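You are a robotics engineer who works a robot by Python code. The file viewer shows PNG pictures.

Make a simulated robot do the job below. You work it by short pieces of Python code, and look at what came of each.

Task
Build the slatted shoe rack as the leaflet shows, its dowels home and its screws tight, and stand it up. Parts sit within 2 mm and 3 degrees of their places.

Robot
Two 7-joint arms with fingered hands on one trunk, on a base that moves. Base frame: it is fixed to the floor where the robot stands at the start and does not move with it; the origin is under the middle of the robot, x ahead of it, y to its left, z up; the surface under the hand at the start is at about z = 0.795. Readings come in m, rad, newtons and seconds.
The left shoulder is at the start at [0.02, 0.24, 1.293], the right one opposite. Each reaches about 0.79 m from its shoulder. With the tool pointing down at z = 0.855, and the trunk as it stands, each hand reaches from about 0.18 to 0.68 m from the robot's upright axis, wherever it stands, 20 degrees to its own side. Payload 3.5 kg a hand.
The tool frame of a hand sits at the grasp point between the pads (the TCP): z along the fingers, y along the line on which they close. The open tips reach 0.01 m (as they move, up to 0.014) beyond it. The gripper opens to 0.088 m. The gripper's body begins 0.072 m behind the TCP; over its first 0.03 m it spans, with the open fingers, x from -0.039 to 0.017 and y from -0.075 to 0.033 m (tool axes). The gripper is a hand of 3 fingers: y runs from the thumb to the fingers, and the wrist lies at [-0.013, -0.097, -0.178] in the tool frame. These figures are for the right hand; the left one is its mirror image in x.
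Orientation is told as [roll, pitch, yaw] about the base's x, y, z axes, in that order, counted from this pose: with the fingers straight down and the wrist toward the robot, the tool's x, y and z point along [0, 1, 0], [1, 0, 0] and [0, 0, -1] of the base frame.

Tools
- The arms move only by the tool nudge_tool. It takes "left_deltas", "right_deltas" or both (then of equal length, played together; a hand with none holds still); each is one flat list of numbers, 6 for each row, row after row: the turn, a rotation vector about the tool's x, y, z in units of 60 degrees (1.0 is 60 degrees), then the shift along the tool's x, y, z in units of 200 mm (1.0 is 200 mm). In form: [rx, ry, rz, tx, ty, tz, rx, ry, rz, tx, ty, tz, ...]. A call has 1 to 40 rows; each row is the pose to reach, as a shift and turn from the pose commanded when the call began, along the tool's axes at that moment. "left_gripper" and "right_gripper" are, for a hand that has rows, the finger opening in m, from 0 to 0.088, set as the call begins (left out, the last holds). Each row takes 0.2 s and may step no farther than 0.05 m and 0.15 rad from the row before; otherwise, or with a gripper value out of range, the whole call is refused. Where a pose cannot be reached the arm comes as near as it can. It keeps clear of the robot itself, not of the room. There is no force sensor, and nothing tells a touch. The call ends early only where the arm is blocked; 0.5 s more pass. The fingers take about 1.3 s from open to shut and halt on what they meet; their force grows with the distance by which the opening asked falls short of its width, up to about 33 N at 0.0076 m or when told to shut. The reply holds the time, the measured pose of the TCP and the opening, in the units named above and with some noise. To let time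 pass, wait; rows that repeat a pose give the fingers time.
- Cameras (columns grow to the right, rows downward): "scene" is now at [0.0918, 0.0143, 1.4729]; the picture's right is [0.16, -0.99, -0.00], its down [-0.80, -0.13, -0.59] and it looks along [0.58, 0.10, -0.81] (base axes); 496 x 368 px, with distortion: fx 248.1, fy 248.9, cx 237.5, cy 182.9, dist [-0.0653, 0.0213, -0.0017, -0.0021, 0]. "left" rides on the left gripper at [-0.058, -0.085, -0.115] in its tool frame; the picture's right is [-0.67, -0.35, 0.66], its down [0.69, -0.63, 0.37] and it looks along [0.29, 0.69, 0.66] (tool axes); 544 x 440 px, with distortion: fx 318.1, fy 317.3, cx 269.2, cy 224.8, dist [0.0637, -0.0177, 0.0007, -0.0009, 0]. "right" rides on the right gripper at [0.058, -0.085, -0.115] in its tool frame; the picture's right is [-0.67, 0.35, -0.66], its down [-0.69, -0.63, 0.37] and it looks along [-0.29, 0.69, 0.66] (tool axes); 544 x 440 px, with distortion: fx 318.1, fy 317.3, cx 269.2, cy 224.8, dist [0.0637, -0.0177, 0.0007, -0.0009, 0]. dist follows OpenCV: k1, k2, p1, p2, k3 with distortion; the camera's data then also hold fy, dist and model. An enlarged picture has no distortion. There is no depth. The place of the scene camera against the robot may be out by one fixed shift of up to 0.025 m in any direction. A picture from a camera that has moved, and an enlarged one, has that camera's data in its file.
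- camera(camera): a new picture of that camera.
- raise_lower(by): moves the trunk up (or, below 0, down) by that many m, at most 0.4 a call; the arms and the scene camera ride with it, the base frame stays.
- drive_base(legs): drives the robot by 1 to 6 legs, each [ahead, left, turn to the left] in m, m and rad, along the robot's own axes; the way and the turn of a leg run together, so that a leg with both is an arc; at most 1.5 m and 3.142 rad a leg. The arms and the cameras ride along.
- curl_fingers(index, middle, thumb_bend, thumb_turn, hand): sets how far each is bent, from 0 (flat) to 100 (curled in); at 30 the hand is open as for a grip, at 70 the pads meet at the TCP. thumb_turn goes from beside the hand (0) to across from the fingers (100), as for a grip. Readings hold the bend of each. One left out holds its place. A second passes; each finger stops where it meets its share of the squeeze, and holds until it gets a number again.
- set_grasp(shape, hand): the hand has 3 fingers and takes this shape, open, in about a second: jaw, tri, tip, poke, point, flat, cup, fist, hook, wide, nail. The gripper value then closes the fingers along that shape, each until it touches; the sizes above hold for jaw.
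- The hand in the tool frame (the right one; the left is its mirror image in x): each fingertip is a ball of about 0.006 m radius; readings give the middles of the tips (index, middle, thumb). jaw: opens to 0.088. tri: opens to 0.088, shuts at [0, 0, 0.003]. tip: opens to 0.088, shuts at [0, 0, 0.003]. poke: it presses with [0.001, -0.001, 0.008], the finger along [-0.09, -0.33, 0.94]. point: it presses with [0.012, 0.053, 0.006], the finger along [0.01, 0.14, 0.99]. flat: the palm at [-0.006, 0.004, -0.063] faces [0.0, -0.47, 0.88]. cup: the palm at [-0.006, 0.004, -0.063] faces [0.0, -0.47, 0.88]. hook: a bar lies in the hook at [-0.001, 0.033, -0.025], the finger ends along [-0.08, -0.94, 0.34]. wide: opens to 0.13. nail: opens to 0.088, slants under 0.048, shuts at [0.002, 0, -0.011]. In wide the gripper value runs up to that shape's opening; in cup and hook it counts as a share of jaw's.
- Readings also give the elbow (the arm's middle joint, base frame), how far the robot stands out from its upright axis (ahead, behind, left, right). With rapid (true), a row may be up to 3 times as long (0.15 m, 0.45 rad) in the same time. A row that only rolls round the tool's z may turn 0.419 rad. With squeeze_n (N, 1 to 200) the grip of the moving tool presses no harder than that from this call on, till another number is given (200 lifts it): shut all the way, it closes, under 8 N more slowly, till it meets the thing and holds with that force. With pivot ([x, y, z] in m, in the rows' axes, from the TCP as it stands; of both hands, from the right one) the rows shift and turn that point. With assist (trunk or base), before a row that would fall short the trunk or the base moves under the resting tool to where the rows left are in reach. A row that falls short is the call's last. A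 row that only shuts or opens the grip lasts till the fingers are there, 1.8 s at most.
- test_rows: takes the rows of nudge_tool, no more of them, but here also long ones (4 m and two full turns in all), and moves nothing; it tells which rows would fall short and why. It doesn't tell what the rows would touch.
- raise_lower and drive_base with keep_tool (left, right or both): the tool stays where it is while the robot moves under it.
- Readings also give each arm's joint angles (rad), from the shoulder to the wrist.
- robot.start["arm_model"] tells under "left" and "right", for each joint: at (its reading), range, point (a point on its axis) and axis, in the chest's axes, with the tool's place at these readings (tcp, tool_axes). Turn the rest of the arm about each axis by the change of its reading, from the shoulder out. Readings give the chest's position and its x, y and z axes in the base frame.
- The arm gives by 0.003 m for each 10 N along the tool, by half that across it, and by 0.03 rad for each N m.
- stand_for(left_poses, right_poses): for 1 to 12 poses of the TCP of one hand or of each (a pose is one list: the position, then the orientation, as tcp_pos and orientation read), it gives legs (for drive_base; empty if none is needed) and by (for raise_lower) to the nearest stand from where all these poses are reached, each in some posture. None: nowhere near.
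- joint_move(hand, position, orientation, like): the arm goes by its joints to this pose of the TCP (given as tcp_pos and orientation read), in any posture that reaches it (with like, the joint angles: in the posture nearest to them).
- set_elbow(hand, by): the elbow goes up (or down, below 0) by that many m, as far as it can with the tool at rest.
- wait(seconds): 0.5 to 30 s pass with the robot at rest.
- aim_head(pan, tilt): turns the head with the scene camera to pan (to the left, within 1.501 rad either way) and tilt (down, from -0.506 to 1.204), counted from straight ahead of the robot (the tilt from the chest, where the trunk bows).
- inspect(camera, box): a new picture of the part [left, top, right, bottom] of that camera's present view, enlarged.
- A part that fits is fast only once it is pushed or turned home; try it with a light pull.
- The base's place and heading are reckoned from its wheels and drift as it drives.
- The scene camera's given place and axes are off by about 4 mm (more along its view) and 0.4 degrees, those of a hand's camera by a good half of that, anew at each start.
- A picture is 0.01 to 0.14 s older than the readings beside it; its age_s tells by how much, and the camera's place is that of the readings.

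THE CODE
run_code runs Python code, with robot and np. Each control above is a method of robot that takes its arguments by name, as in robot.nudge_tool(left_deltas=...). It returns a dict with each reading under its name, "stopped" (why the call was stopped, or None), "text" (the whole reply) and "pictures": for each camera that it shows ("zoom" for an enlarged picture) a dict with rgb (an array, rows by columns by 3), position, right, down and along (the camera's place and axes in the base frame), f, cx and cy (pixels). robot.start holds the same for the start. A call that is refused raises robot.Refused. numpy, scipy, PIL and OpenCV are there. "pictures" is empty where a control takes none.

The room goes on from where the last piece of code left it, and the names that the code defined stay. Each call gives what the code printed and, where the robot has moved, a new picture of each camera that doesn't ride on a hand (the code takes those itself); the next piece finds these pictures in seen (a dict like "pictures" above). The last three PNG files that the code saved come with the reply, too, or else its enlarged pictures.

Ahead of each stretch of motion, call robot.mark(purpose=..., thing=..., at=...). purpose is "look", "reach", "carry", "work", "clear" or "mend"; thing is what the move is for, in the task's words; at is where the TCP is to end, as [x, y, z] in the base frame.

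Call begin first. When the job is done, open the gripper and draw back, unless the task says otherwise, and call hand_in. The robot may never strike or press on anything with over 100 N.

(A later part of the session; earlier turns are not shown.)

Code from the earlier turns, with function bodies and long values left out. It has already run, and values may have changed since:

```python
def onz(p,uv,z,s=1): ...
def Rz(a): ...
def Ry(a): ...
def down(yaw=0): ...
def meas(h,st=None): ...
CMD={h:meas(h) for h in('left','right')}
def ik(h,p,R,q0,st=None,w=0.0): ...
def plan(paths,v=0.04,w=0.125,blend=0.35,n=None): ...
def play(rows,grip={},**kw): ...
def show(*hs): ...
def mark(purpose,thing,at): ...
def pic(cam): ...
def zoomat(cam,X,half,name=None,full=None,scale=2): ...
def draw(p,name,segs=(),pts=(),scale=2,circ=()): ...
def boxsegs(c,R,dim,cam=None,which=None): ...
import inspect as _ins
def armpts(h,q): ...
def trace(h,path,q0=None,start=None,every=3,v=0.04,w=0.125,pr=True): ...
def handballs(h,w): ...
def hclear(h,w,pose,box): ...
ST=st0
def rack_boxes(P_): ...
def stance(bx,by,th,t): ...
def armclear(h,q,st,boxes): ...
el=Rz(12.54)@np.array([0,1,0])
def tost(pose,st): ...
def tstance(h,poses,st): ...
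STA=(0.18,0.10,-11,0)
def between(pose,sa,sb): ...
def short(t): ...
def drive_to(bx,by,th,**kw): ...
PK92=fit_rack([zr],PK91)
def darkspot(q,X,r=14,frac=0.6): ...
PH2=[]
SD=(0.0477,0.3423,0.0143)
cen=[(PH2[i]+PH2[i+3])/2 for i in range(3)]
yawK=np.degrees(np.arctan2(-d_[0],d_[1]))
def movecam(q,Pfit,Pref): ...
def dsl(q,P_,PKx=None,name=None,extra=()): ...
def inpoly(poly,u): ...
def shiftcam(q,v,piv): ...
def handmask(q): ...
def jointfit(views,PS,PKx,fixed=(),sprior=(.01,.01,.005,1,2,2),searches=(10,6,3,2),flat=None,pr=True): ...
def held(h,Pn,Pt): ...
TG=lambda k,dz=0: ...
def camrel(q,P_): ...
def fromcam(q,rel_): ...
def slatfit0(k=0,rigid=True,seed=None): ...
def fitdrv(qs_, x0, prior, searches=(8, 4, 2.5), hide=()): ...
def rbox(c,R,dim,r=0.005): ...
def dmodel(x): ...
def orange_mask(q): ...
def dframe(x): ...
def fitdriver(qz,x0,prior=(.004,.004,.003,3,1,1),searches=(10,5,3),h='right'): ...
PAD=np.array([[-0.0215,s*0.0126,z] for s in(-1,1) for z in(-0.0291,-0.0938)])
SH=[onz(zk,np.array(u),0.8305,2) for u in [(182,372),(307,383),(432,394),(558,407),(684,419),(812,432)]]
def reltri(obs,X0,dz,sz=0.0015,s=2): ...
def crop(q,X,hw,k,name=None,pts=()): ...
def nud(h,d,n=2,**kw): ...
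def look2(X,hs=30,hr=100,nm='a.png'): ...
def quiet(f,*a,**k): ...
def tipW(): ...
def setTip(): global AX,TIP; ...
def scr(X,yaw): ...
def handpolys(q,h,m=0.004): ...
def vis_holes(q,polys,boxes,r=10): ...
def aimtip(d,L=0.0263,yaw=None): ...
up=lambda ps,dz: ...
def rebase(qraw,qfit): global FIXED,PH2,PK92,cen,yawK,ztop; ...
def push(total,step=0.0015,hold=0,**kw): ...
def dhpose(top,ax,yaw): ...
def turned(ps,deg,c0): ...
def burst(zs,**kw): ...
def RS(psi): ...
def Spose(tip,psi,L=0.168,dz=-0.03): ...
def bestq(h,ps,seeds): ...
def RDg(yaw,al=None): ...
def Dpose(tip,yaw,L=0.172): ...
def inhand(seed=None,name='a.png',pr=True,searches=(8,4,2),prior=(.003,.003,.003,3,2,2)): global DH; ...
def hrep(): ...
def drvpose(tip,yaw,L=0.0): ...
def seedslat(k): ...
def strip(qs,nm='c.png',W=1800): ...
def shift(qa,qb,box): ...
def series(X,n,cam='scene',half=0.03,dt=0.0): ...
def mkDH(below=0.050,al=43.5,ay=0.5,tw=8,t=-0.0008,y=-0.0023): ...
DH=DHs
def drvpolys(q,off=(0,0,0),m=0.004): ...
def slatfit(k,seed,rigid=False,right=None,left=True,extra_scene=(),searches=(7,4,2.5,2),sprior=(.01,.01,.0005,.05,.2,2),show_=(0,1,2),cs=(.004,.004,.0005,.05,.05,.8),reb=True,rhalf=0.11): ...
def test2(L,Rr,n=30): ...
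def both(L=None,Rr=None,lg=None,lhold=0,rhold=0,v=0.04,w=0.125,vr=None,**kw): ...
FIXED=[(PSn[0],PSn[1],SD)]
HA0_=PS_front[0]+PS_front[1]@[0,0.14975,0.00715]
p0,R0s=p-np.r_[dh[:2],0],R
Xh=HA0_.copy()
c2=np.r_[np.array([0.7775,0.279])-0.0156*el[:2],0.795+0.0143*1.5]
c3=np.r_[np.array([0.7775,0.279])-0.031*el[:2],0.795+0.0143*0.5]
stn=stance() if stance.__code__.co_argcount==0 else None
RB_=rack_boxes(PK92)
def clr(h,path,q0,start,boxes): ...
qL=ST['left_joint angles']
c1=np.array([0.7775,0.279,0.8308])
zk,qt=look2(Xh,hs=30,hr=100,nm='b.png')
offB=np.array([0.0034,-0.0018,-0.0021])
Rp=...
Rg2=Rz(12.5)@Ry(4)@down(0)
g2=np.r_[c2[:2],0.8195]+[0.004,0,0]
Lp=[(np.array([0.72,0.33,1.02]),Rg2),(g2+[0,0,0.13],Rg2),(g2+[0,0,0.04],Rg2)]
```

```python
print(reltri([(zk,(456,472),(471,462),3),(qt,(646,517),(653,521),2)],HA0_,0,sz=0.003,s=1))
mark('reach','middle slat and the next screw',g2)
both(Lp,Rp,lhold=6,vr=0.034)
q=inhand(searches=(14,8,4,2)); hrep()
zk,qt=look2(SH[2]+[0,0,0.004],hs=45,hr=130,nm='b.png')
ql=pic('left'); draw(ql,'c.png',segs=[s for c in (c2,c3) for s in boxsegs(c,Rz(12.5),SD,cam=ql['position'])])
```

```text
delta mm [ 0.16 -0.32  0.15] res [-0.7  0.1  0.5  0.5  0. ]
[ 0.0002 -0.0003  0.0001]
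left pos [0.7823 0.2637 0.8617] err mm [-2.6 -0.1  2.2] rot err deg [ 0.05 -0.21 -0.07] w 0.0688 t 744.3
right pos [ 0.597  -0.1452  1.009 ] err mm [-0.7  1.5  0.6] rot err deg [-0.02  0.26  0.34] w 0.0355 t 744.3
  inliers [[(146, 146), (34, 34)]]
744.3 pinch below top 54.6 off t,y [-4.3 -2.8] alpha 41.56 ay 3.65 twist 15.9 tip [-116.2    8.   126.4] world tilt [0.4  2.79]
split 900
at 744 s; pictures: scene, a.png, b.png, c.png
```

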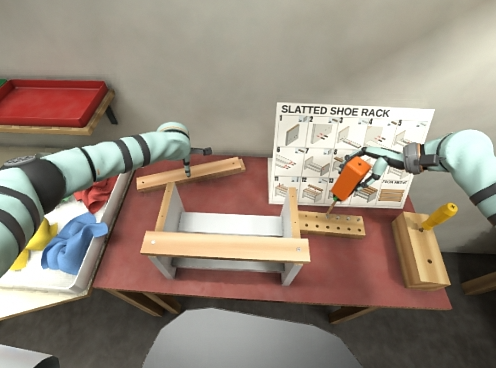

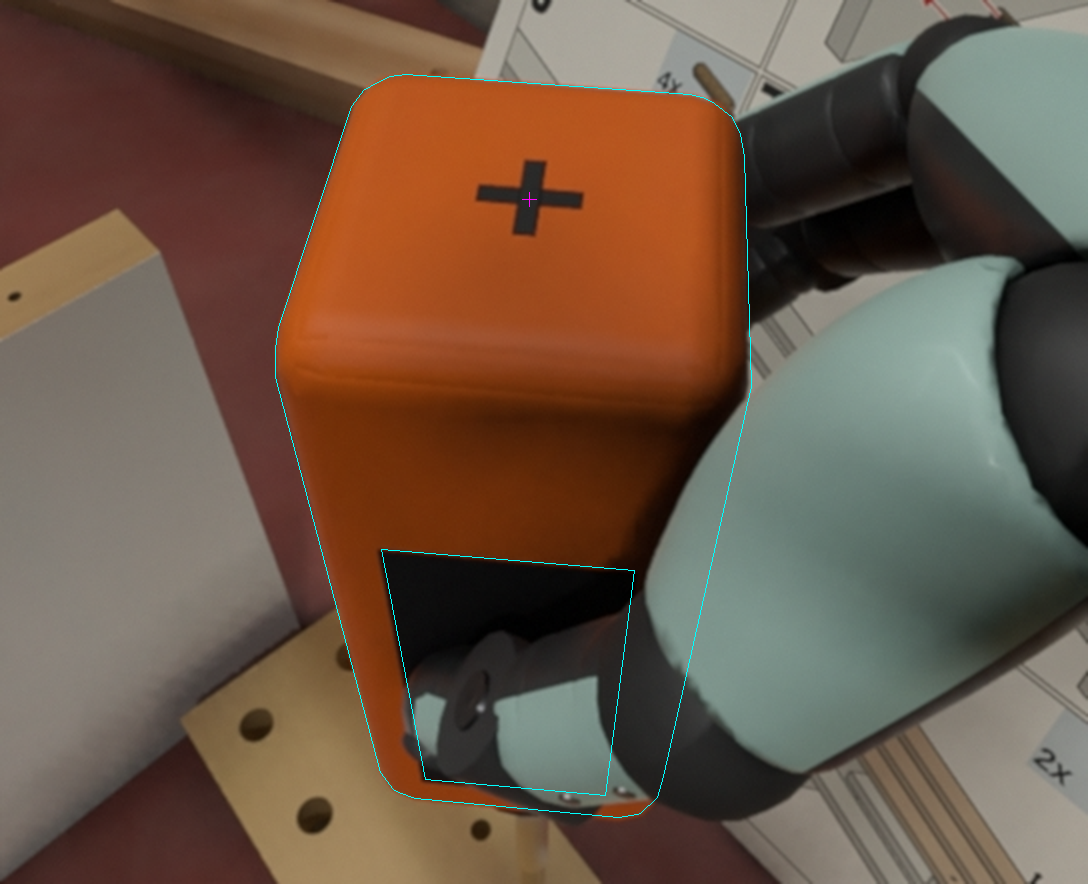

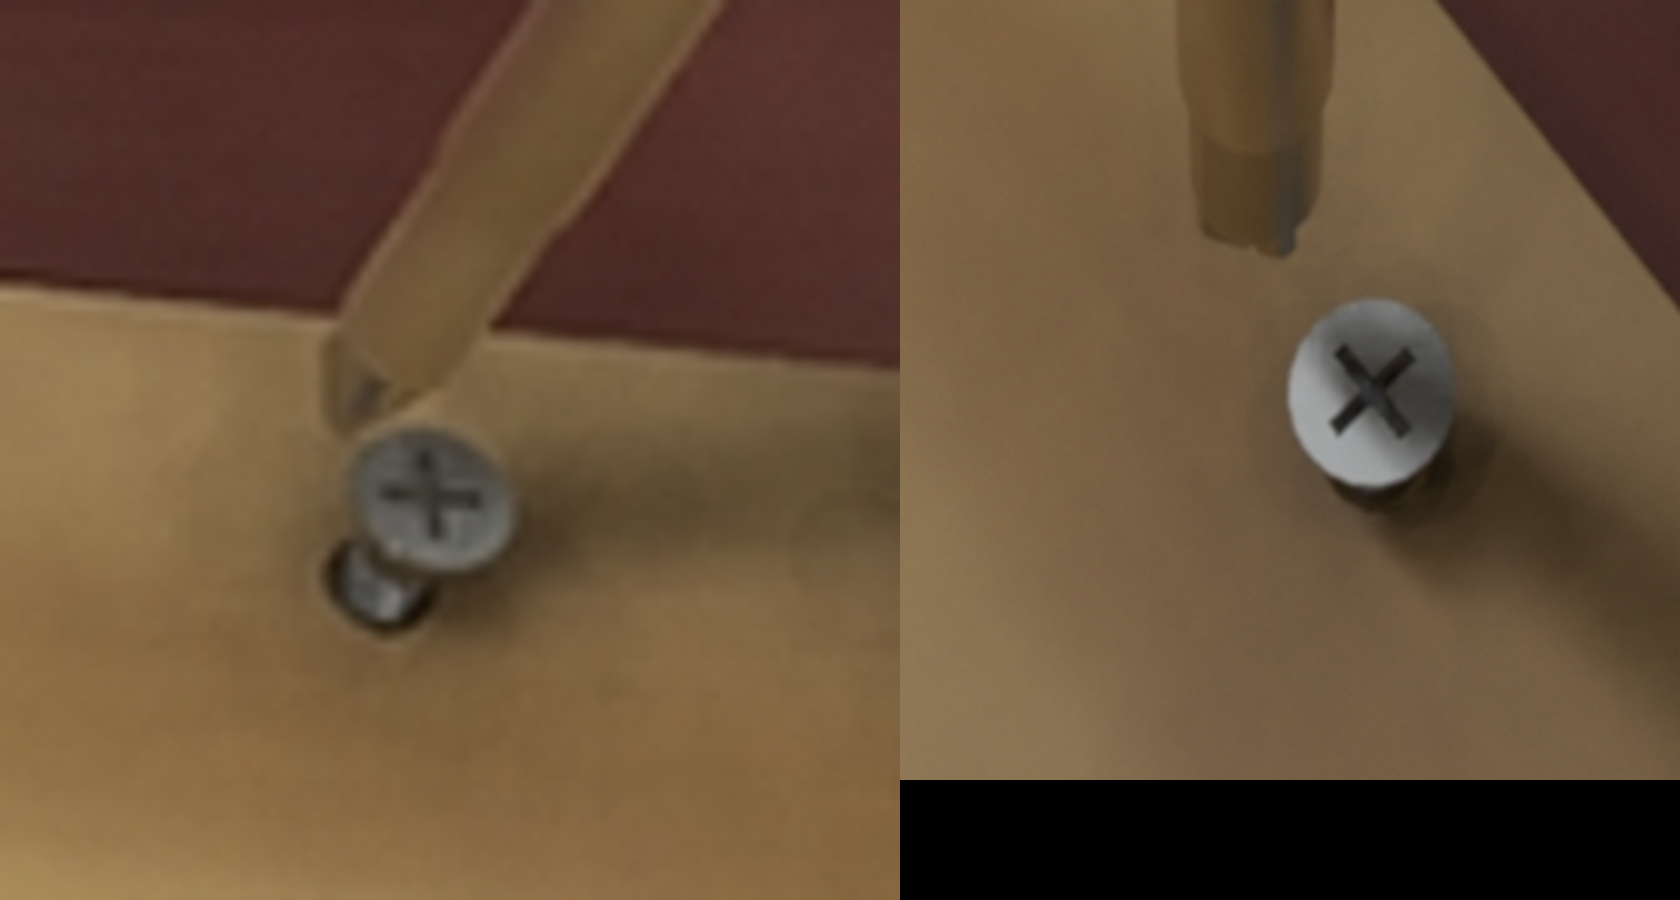

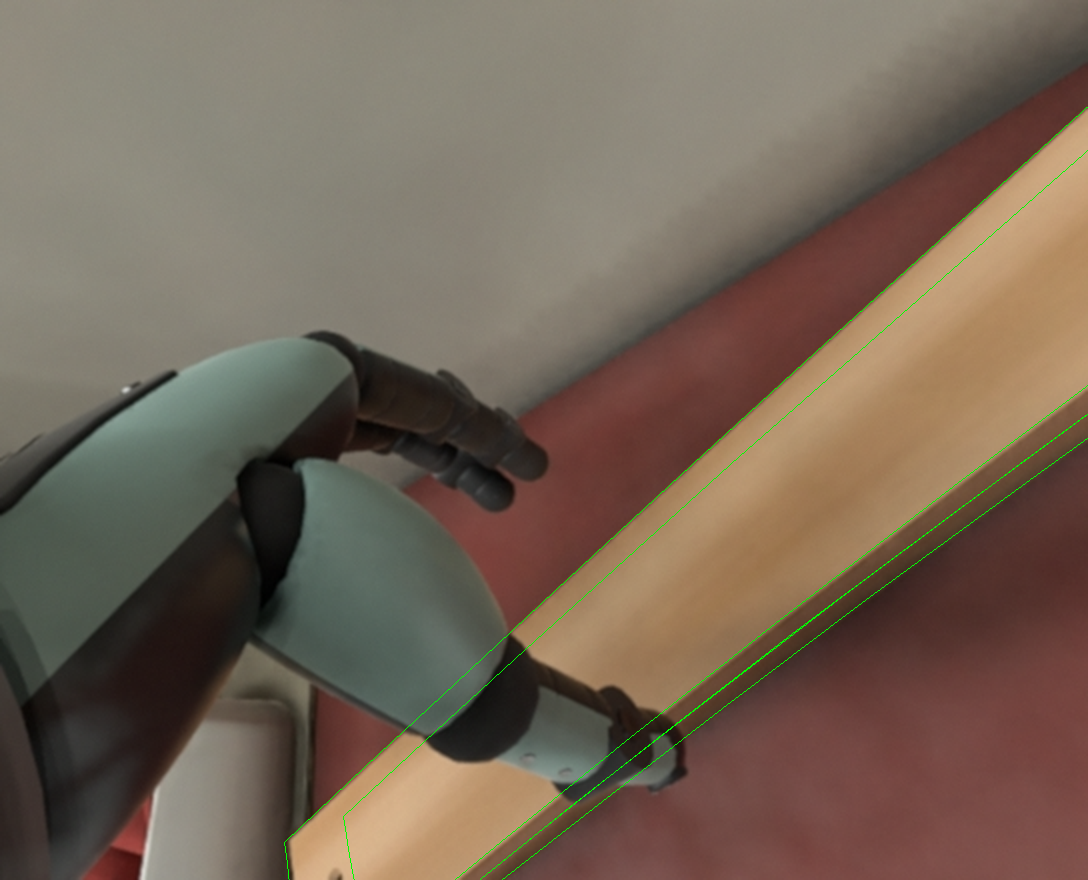

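```python
def tipsD():
    T=np.array(ST['right_fingertips']); print('tips in driver frame (normal, sideways, along) mm',np.round((T-DH[0])@DH[1]*1000,1).tolist())
tipsD(); print(ST['right_bend'], PAD)
dl=reltri([(zk,(432,496),(350,424),7),(qt,(472,391),(360,240),8)],SH[2],0.009,sz=0.002,s=1)
```

```text
tips in driver frame (normal, sideways, along) mm [[25.8, 2.5, -51.7], [26.2, -8.7, -62.8], [-23.8, 6.6, -55.6]]
[56.0, 52.0, 51.0, 100.0] [[-0.0215 -0.0126 -0.0291]
 [-0.0215 -0.0126 -0.0938]
 [-0.0215  0.0126 -0.0291]
 [-0.0215  0.0126 -0.0938]]
delta mm [-0.22  6.53  8.31] res [ 0.1  0.1 -0.1 -0.1 -0.3]
at 744 s; pictures: none, as the robot has not moved
```

```python
g2c=np.r_[g2[:2]+[-0.0012,0],0.8178]
rows=plan({'left':[(g2c,Rg2)],'right':[aimtip(-dl+[0,0,0.0032],L=0)]},n=4); play(rows); show('left','right')
q=inhand(); hrep()
zk,qt=look2(SH[2]+[0,0,0.002],hs=30,hr=90,nm='b.png')
ql=pic('left'); draw(ql,'c.png',segs=[s for c in (c2,c3) for s in boxsegs(c,Rz(12.5),SD,cam=ql['position'])])
p,R=meas('left'); print([np.round(((p+R@np.array(t))-c2)@Rz(12.5)*1000,1) for t in ST['left_fingertips']])
```

```text
left pos [0.7834 0.2631 0.8191] err mm [-0.3 -0.7  1.3] rot err deg [ 0.1  -0.2  -0.07] w 0.0688 t 745.6
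right pos [ 0.598 -0.145  1.003] err mm [-1.1 -0.1 -0.3] rot err deg [0.26 0.23 0.22] w 0.0356 t 745.6
  inliers [[(145, 145), (36, 36)]]
745.6 pinch below top 54.6 off t,y [-4.5 -2.3] alpha 42.59 ay 3.50 twist 15.2 tip [-118.5    8.1  124.2] world tilt [ 0.21 -1.02]
split 900
[array([41.3, -6.6, -4.7]), array([41.6,  7.3, -3. ]), array([-38.6,  -1.6,   1.9])]
at 746 s; pictures: scene, a.png, b.png, c.png
```

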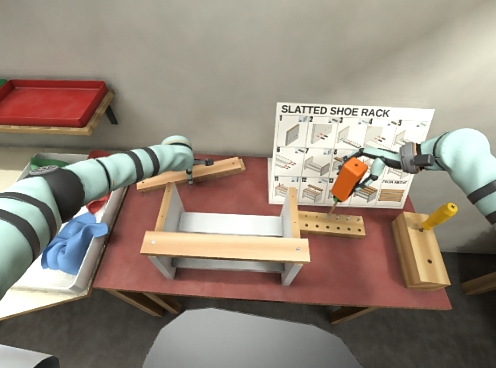

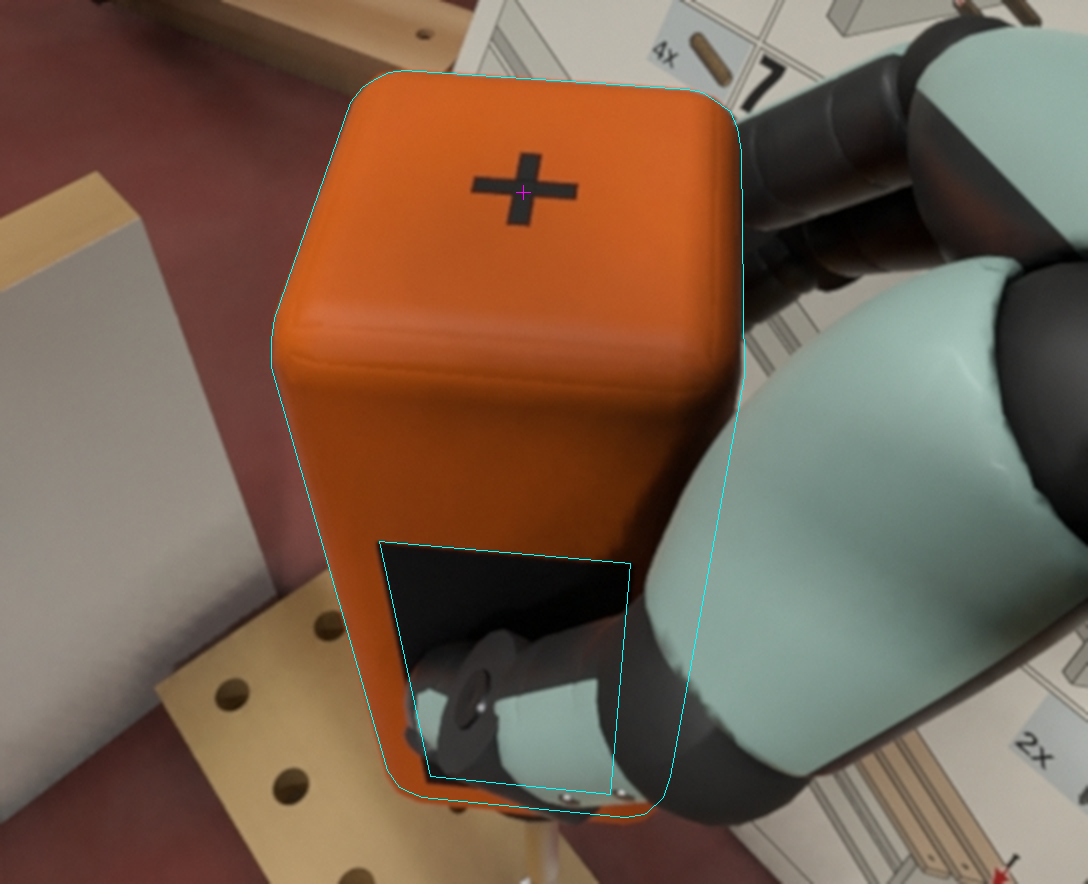

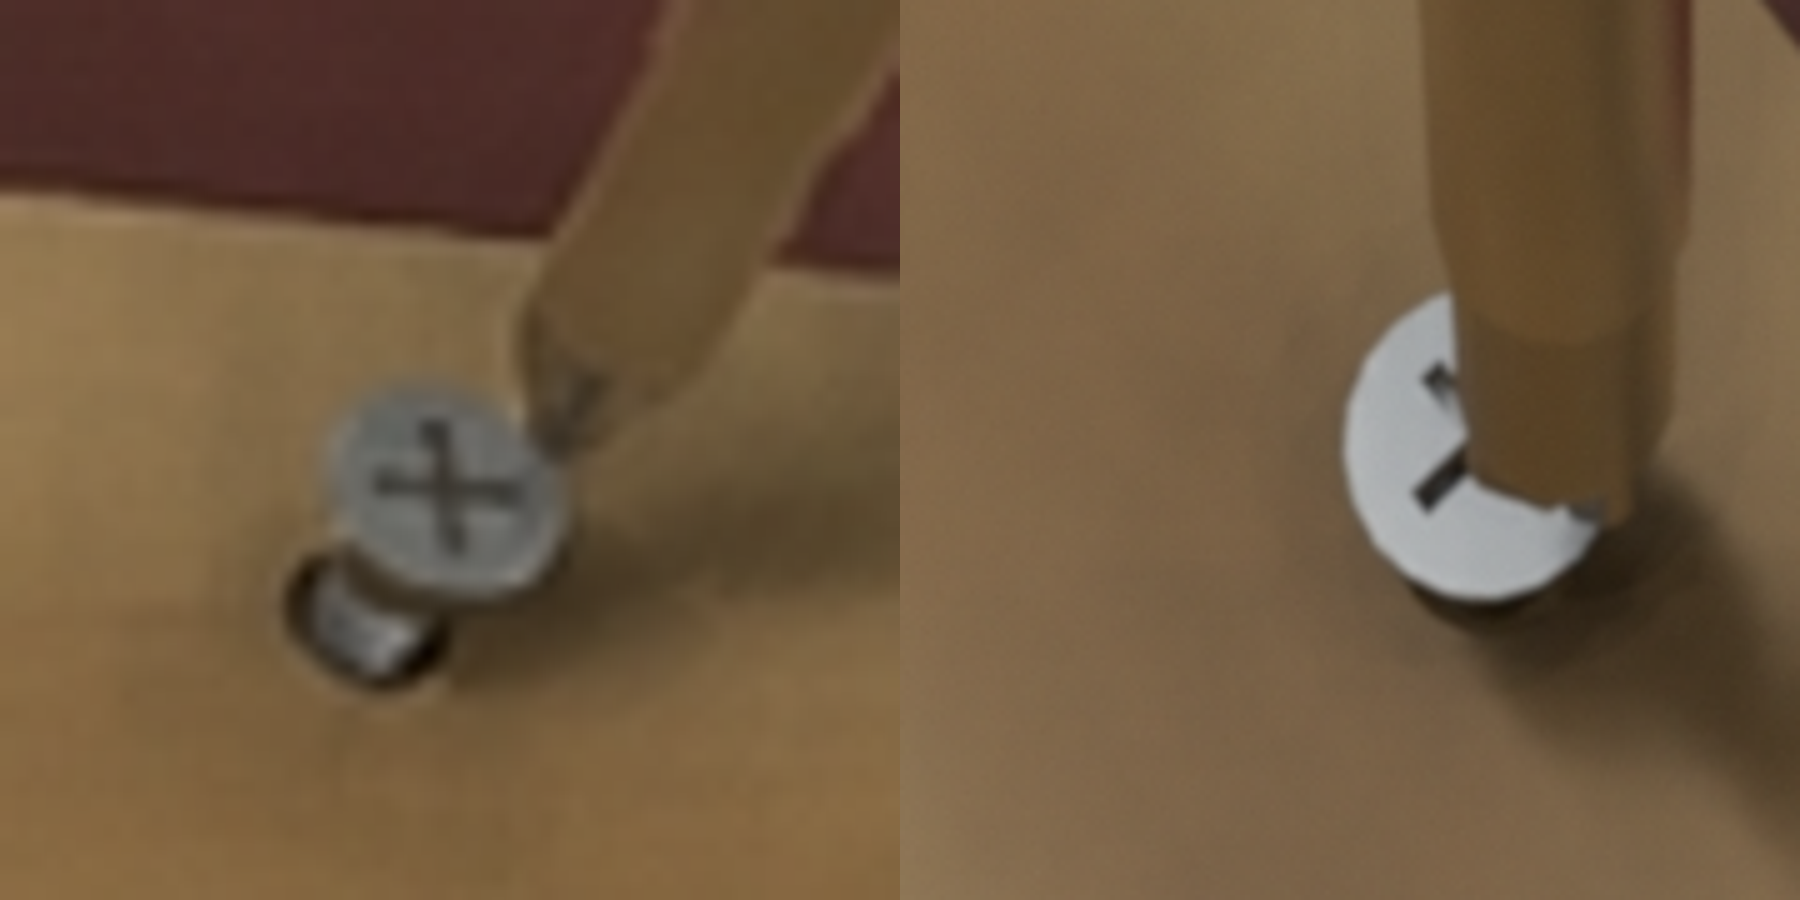

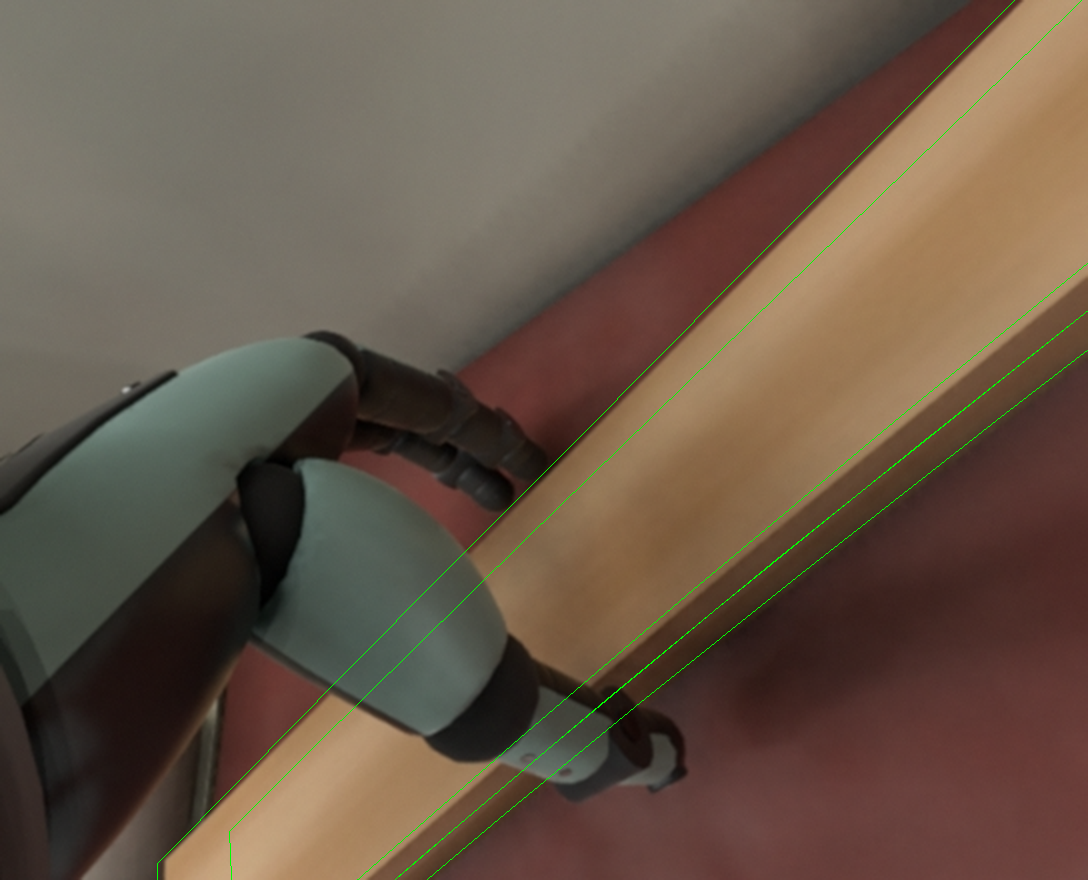

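```python
dl=reltri([(zk,(445,488),(558,442),7),(qt,(583,445),(668,472),8)],SH[2],0.003,sz=0.001,s=1)
p,R=CMD['right']; pl,Rl=CMD['left']
rows=plan({'left':[(pl+[-0.0018,-0.0004,0.0015],Rl)],'right':[(p-dl+[0,0,0.002],R)]},n=2); rows={h:r+[r[-1]]*2 for h,r in rows.items()}
play(rows,{'left':0.040}); show('left','right'); print(ST['left_fingertips'])
q=inhand(); hrep()
zk,qt=look2(SH[2]+[0,0,0.002],hs=30,hr=90,nm='b.png')
ql=pic('left'); draw(ql,'c.png',segs=[s for c in (c2,c3) for s in boxsegs(c,Rz(12.5),SD,cam=ql['position'])])
```

```text
delta mm [ 0.28 -2.83  2.94] res [-0.7 -1.1 -0.3  1.1 -0.1]
left pos [0.7835 0.2638 0.8201] err mm [1.6 0.4 0.8] rot err deg [ 0.07 -0.33 -0.01] w 0.0377 t 746.9
right pos [ 0.5973 -0.1412  1.0021] err mm [-1.6  0.9 -0.2] rot err deg [0.26 0.23 0.22] w 0.0348 t 746.9
[[-0.0049, 0.0274, 0.0031], [0.0089, 0.0275, 0.0032], [0.0001, -0.0273, 0.0029]]
  inliers [[(145, 145), (36, 36)]]
746.9 pinch below top 54.4 off t,y [-4.2 -2. ] alpha 42.29 ay 3.63 twist 15.3 tip [-117.7    8.7  125.1] world tilt [ 0.23 -0.7 ]
split 900
at 747 s; pictures: scene, a.png, b.png, c.png
```

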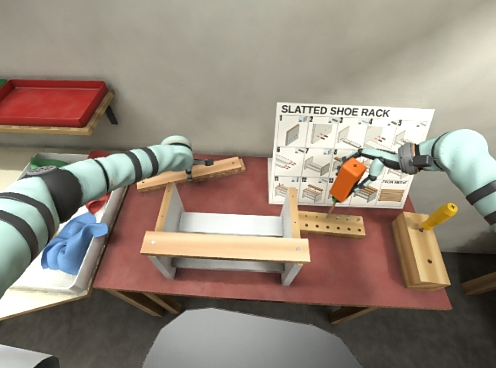

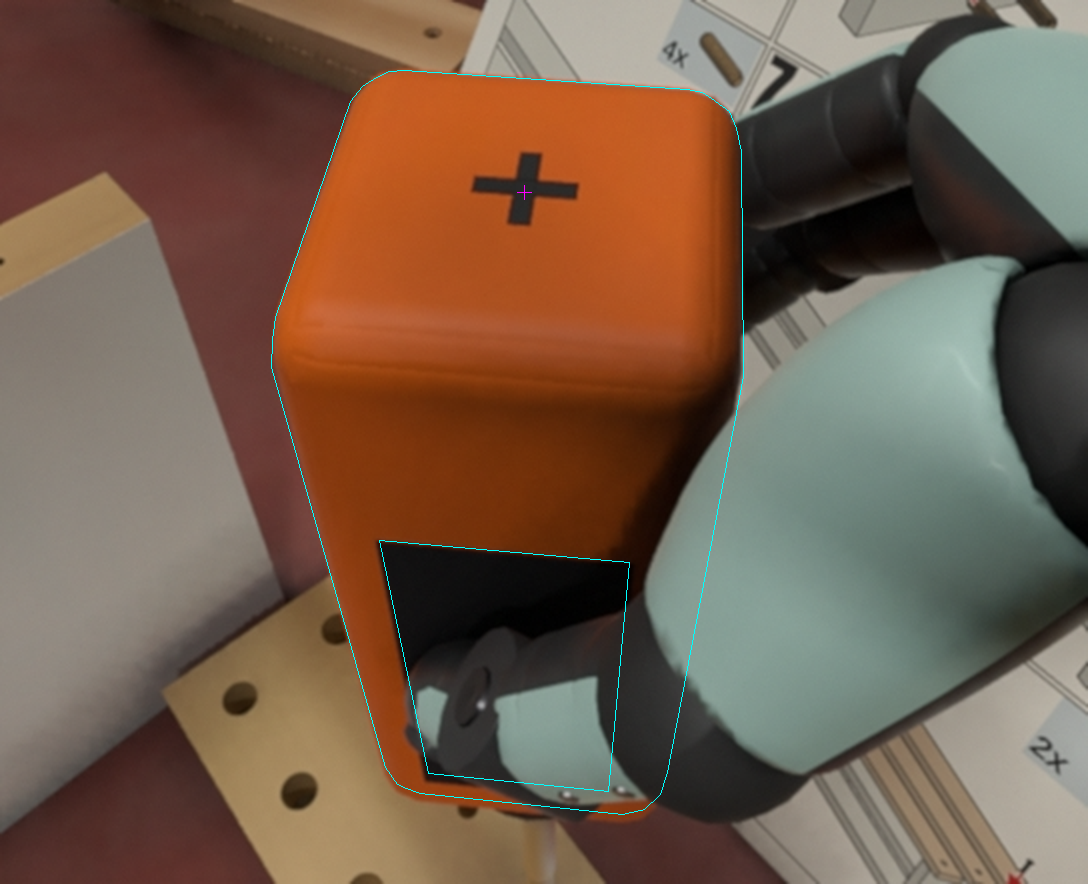

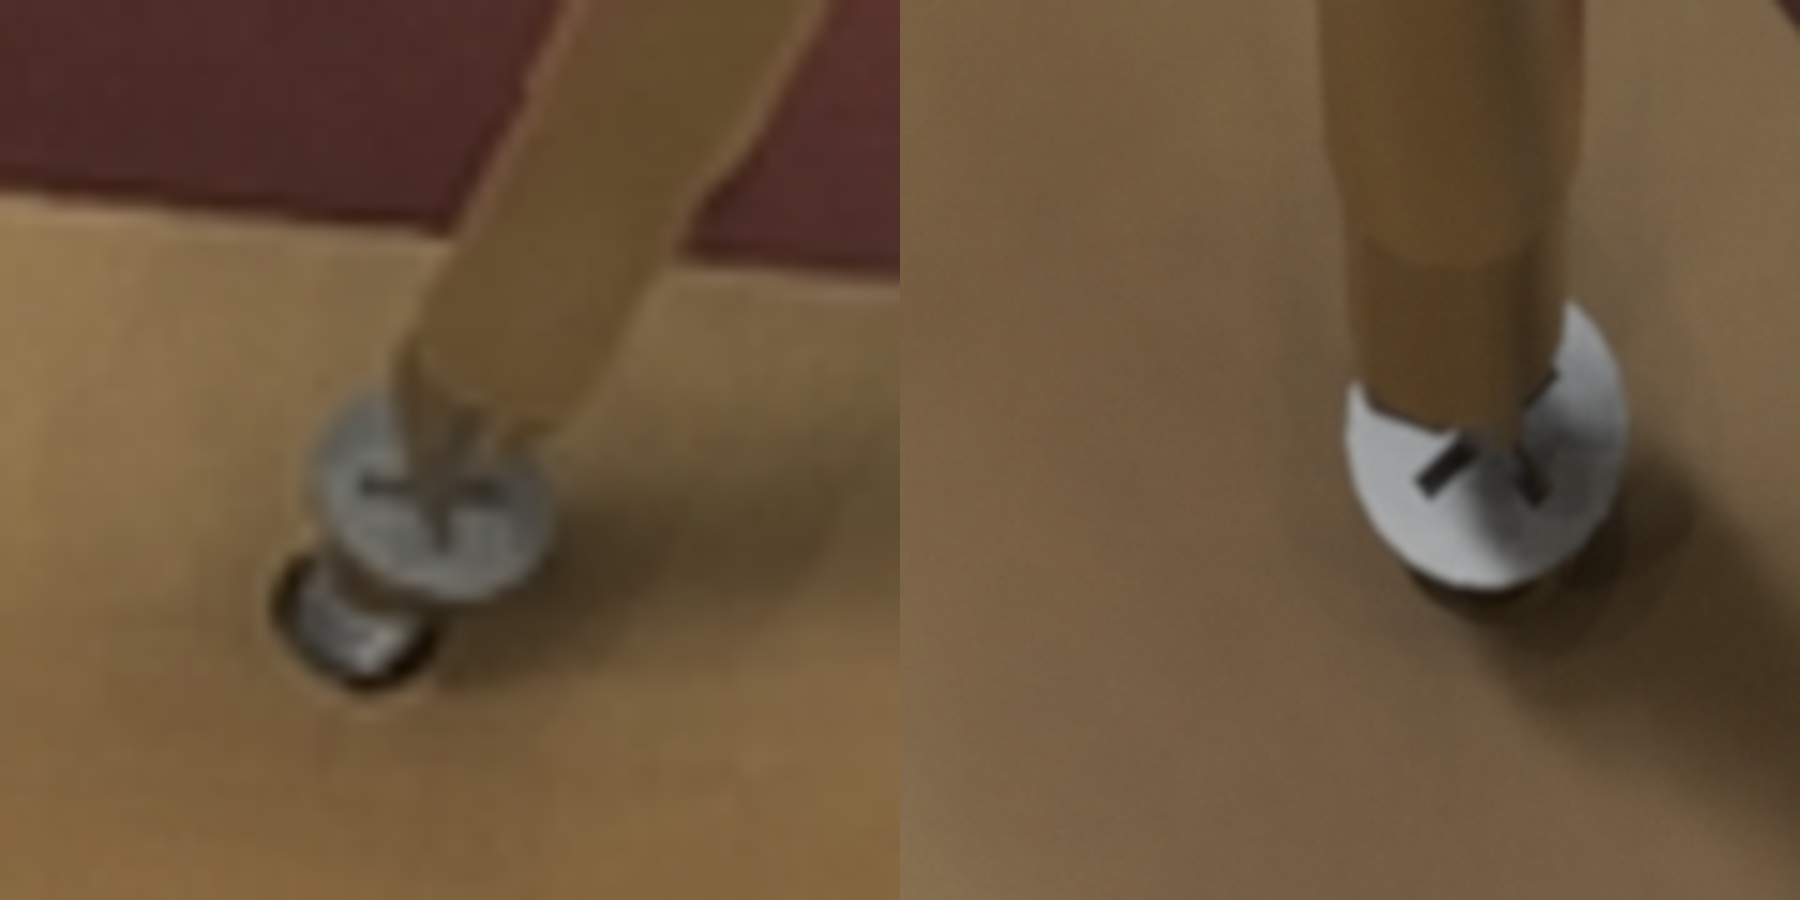

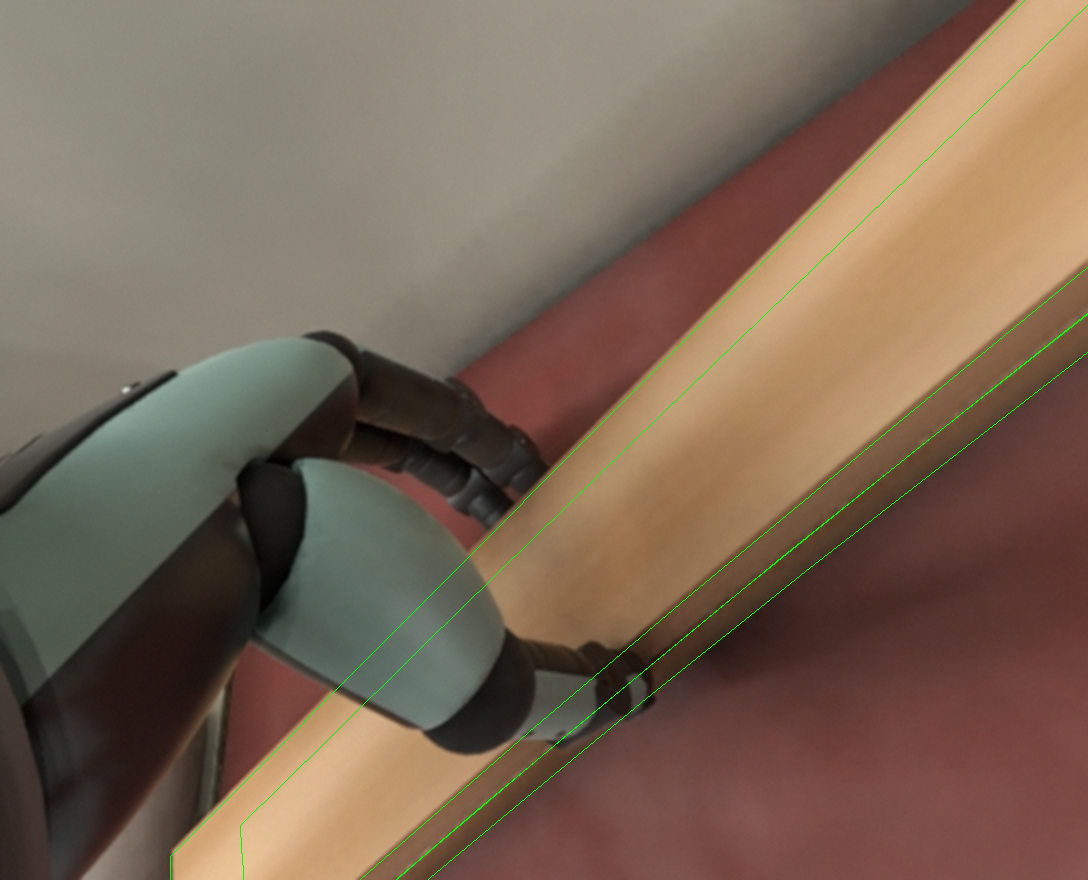

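```python
Rp2=Rz(yawK)@Ry(4)@down(0)
for w_ in (0.040,0.046,0.052,0.058):
    print(w_,[hclear('left',w_,(np.r_[cen[1][:2],z],Rp2),FIXED[0]) for z in (0.977,0.985,0.995,1.005)])
print(np.round(handballs('left',0.044)*1000).astype(int).tolist())
f_=pic('scene'); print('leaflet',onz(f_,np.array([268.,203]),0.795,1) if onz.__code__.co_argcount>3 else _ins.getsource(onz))
p,R=CMD['right']; pl,Rl=CMD['left']
mark('carry','middle slat',np.r_[cen[1][:2],0.977])
rows={'left':[(pl+[0,0,z/1000],Rl) for z in (3,10,22)],'right':[(p+[0,-0.0005,-z/1000],R) for z in (2,4,5)]}
play(rows); show('left','right'); print(ST['left_fingertips'])
q=inhand(); hrep()
zk,qt=look2(SH[2],hs=30,hr=90,nm='b.png')
zoomat('scene',[0.775,0.26,0.825],0.22,'c.png');
```

```text
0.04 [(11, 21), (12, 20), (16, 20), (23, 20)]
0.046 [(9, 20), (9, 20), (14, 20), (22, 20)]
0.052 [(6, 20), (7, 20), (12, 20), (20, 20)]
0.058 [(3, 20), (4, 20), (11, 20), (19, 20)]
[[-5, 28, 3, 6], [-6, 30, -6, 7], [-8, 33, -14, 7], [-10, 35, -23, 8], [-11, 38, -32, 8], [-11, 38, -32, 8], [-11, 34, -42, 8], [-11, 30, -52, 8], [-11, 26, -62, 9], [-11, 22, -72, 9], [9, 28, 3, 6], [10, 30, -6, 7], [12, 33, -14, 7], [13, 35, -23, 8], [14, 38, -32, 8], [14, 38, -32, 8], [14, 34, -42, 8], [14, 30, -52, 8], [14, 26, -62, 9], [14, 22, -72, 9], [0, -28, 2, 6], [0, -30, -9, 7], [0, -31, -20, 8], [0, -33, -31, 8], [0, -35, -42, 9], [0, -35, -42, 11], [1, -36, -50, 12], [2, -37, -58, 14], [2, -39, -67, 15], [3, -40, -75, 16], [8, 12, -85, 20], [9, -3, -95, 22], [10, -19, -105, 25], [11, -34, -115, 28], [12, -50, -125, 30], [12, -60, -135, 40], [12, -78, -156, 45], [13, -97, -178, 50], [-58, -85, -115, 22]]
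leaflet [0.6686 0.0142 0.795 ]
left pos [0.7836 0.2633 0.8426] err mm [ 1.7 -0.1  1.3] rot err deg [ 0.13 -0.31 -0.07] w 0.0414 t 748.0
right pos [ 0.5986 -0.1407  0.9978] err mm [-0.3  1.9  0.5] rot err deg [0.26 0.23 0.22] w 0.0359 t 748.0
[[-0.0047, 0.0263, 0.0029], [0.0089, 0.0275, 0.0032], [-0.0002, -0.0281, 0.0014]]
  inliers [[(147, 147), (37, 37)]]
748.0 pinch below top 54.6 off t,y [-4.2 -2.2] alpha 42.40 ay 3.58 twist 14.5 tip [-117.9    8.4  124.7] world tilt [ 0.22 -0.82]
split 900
at 748 s; pictures: scene, a.png, b.png, c.png
```

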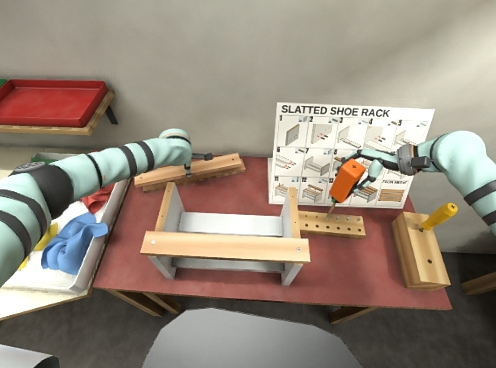

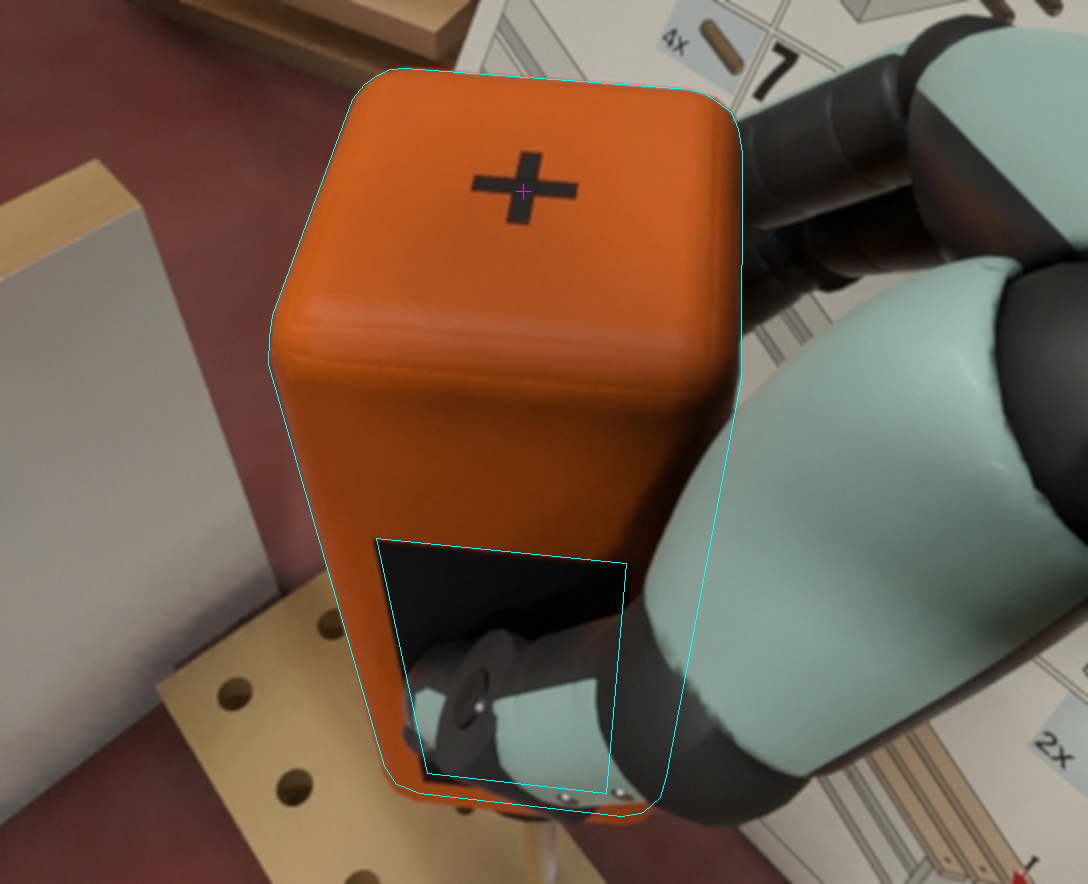

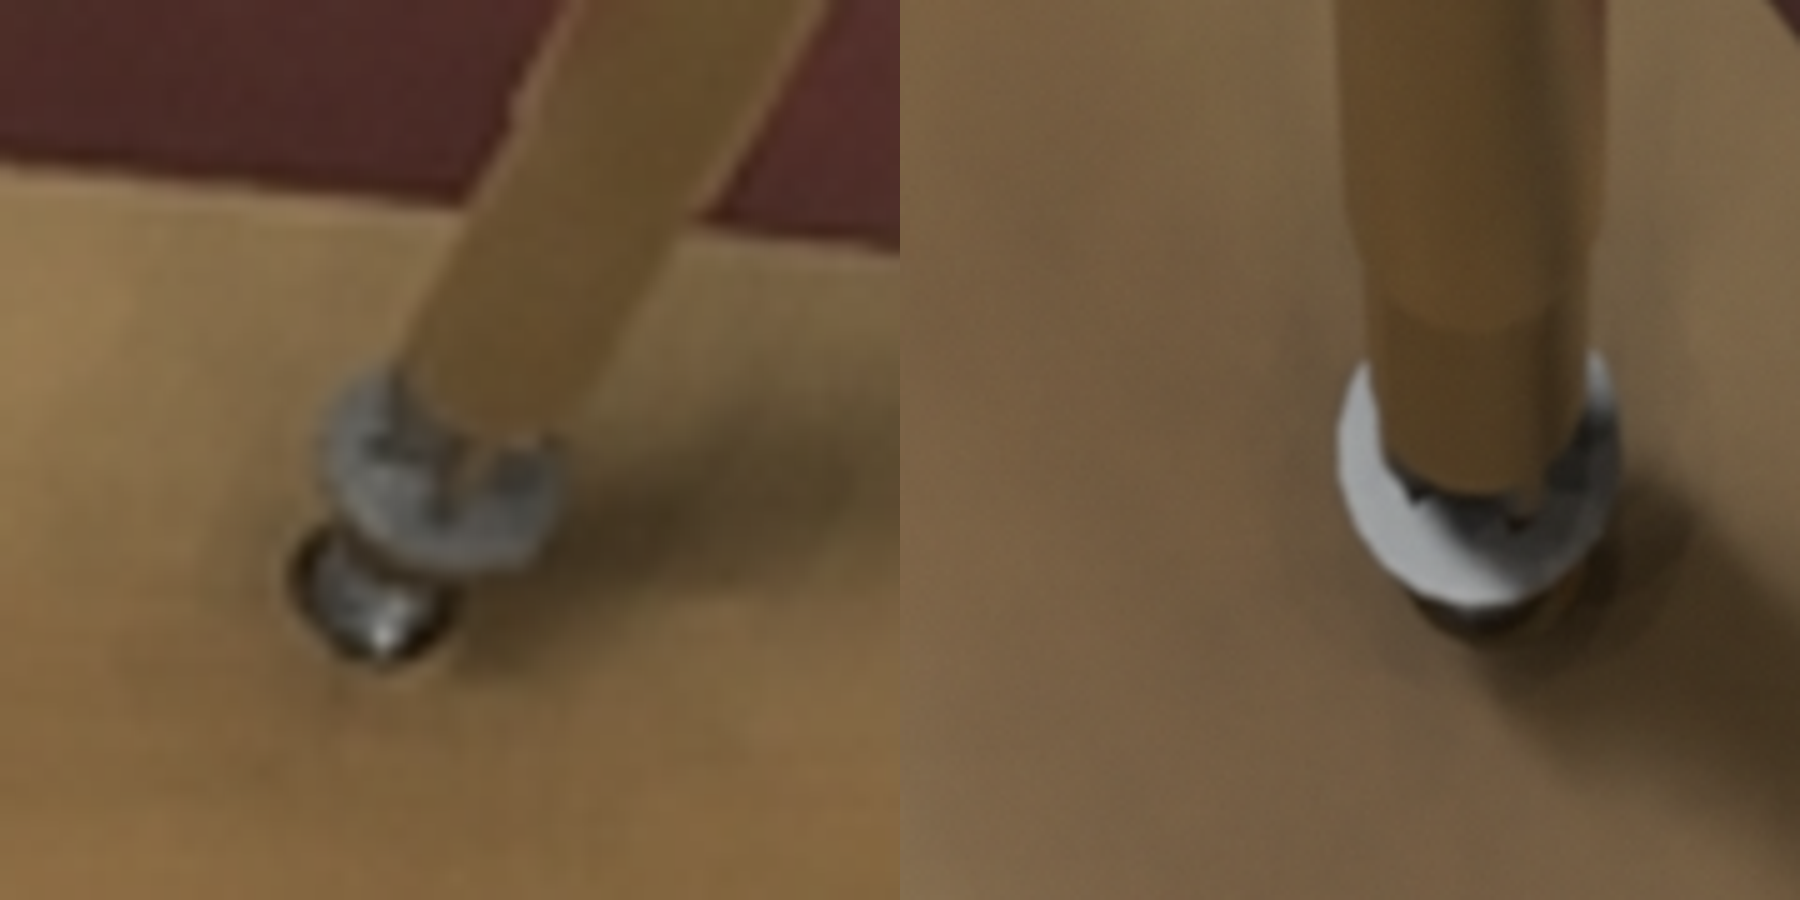

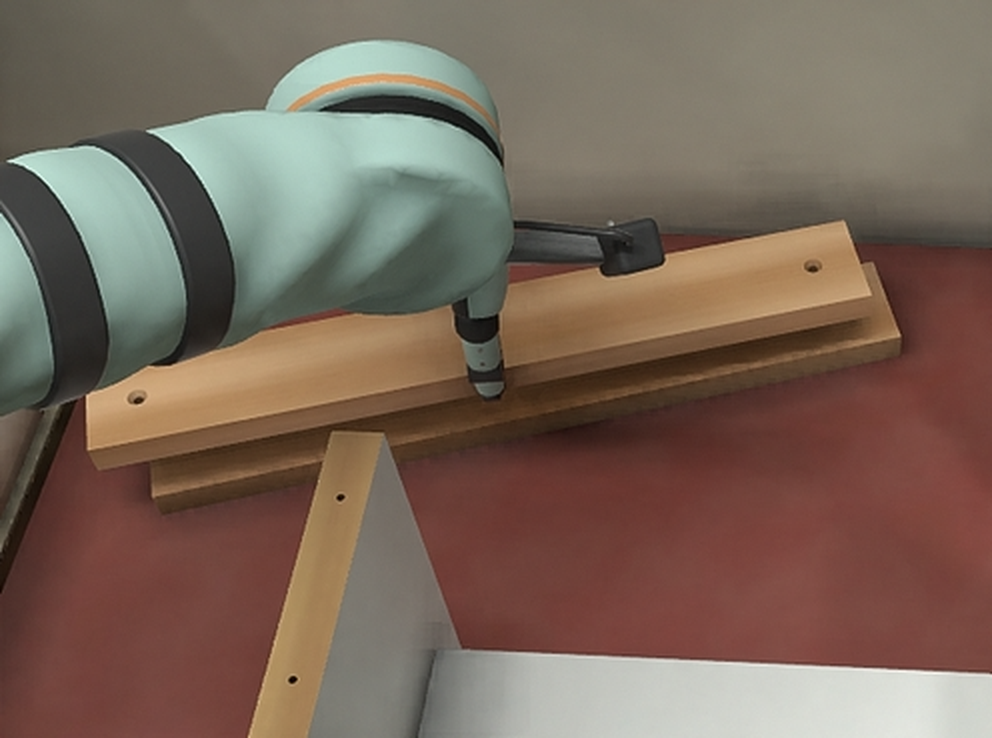

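```python
PS_front=FIXED[0]; FIXED=[]
PSn,Q,qraw=slatfit(0,PS_front[:2],left=False,extra_scene=[(PH2[0]+[0.03,0,0],0.09,12),(PH2[1]+[0.03,0,0],0.09,12),(PH2[4]+[0.03,0,0],0.09,12)],searches=(12,7,4,2.5,2),show_=(1,))
FIXED=[(PSn[0],PSn[1],SD)]; rebase(qraw,Q[0]); PS_front=FIXED[0]; print(PH2,cen)
```

```text
inl 1573 / 1575 slat [0.4589 0.1452 0.974 ] rot [-0.02 -0.43  0.08] {'s': [0.58, -0.35, -0.95, -0.01, 0.02, 0.09]}
holes used [1, 4, 1, 2, 2]
A err mm [-0.2  0.2  0.3] B err mm [0.4 0.1 0.2]
rack moved [-0.4  0.   0. ] yaw -5.86
[array([0.4738, 0.2941, 0.9666]), array([0.5419, 0.287 , 0.9666]), array([0.61  , 0.2801, 0.9666]), array([ 0.4431, -0.0038,  0.9666]), array([ 0.5113, -0.0108,  0.9666]), array([ 0.5796, -0.018 ,  0.9666])] [array([0.4584, 0.1452, 0.9666]), array([0.5266, 0.1381, 0.9666]), array([0.5948, 0.1311, 0.9666])]
at 748 s; pictures: a.png
```

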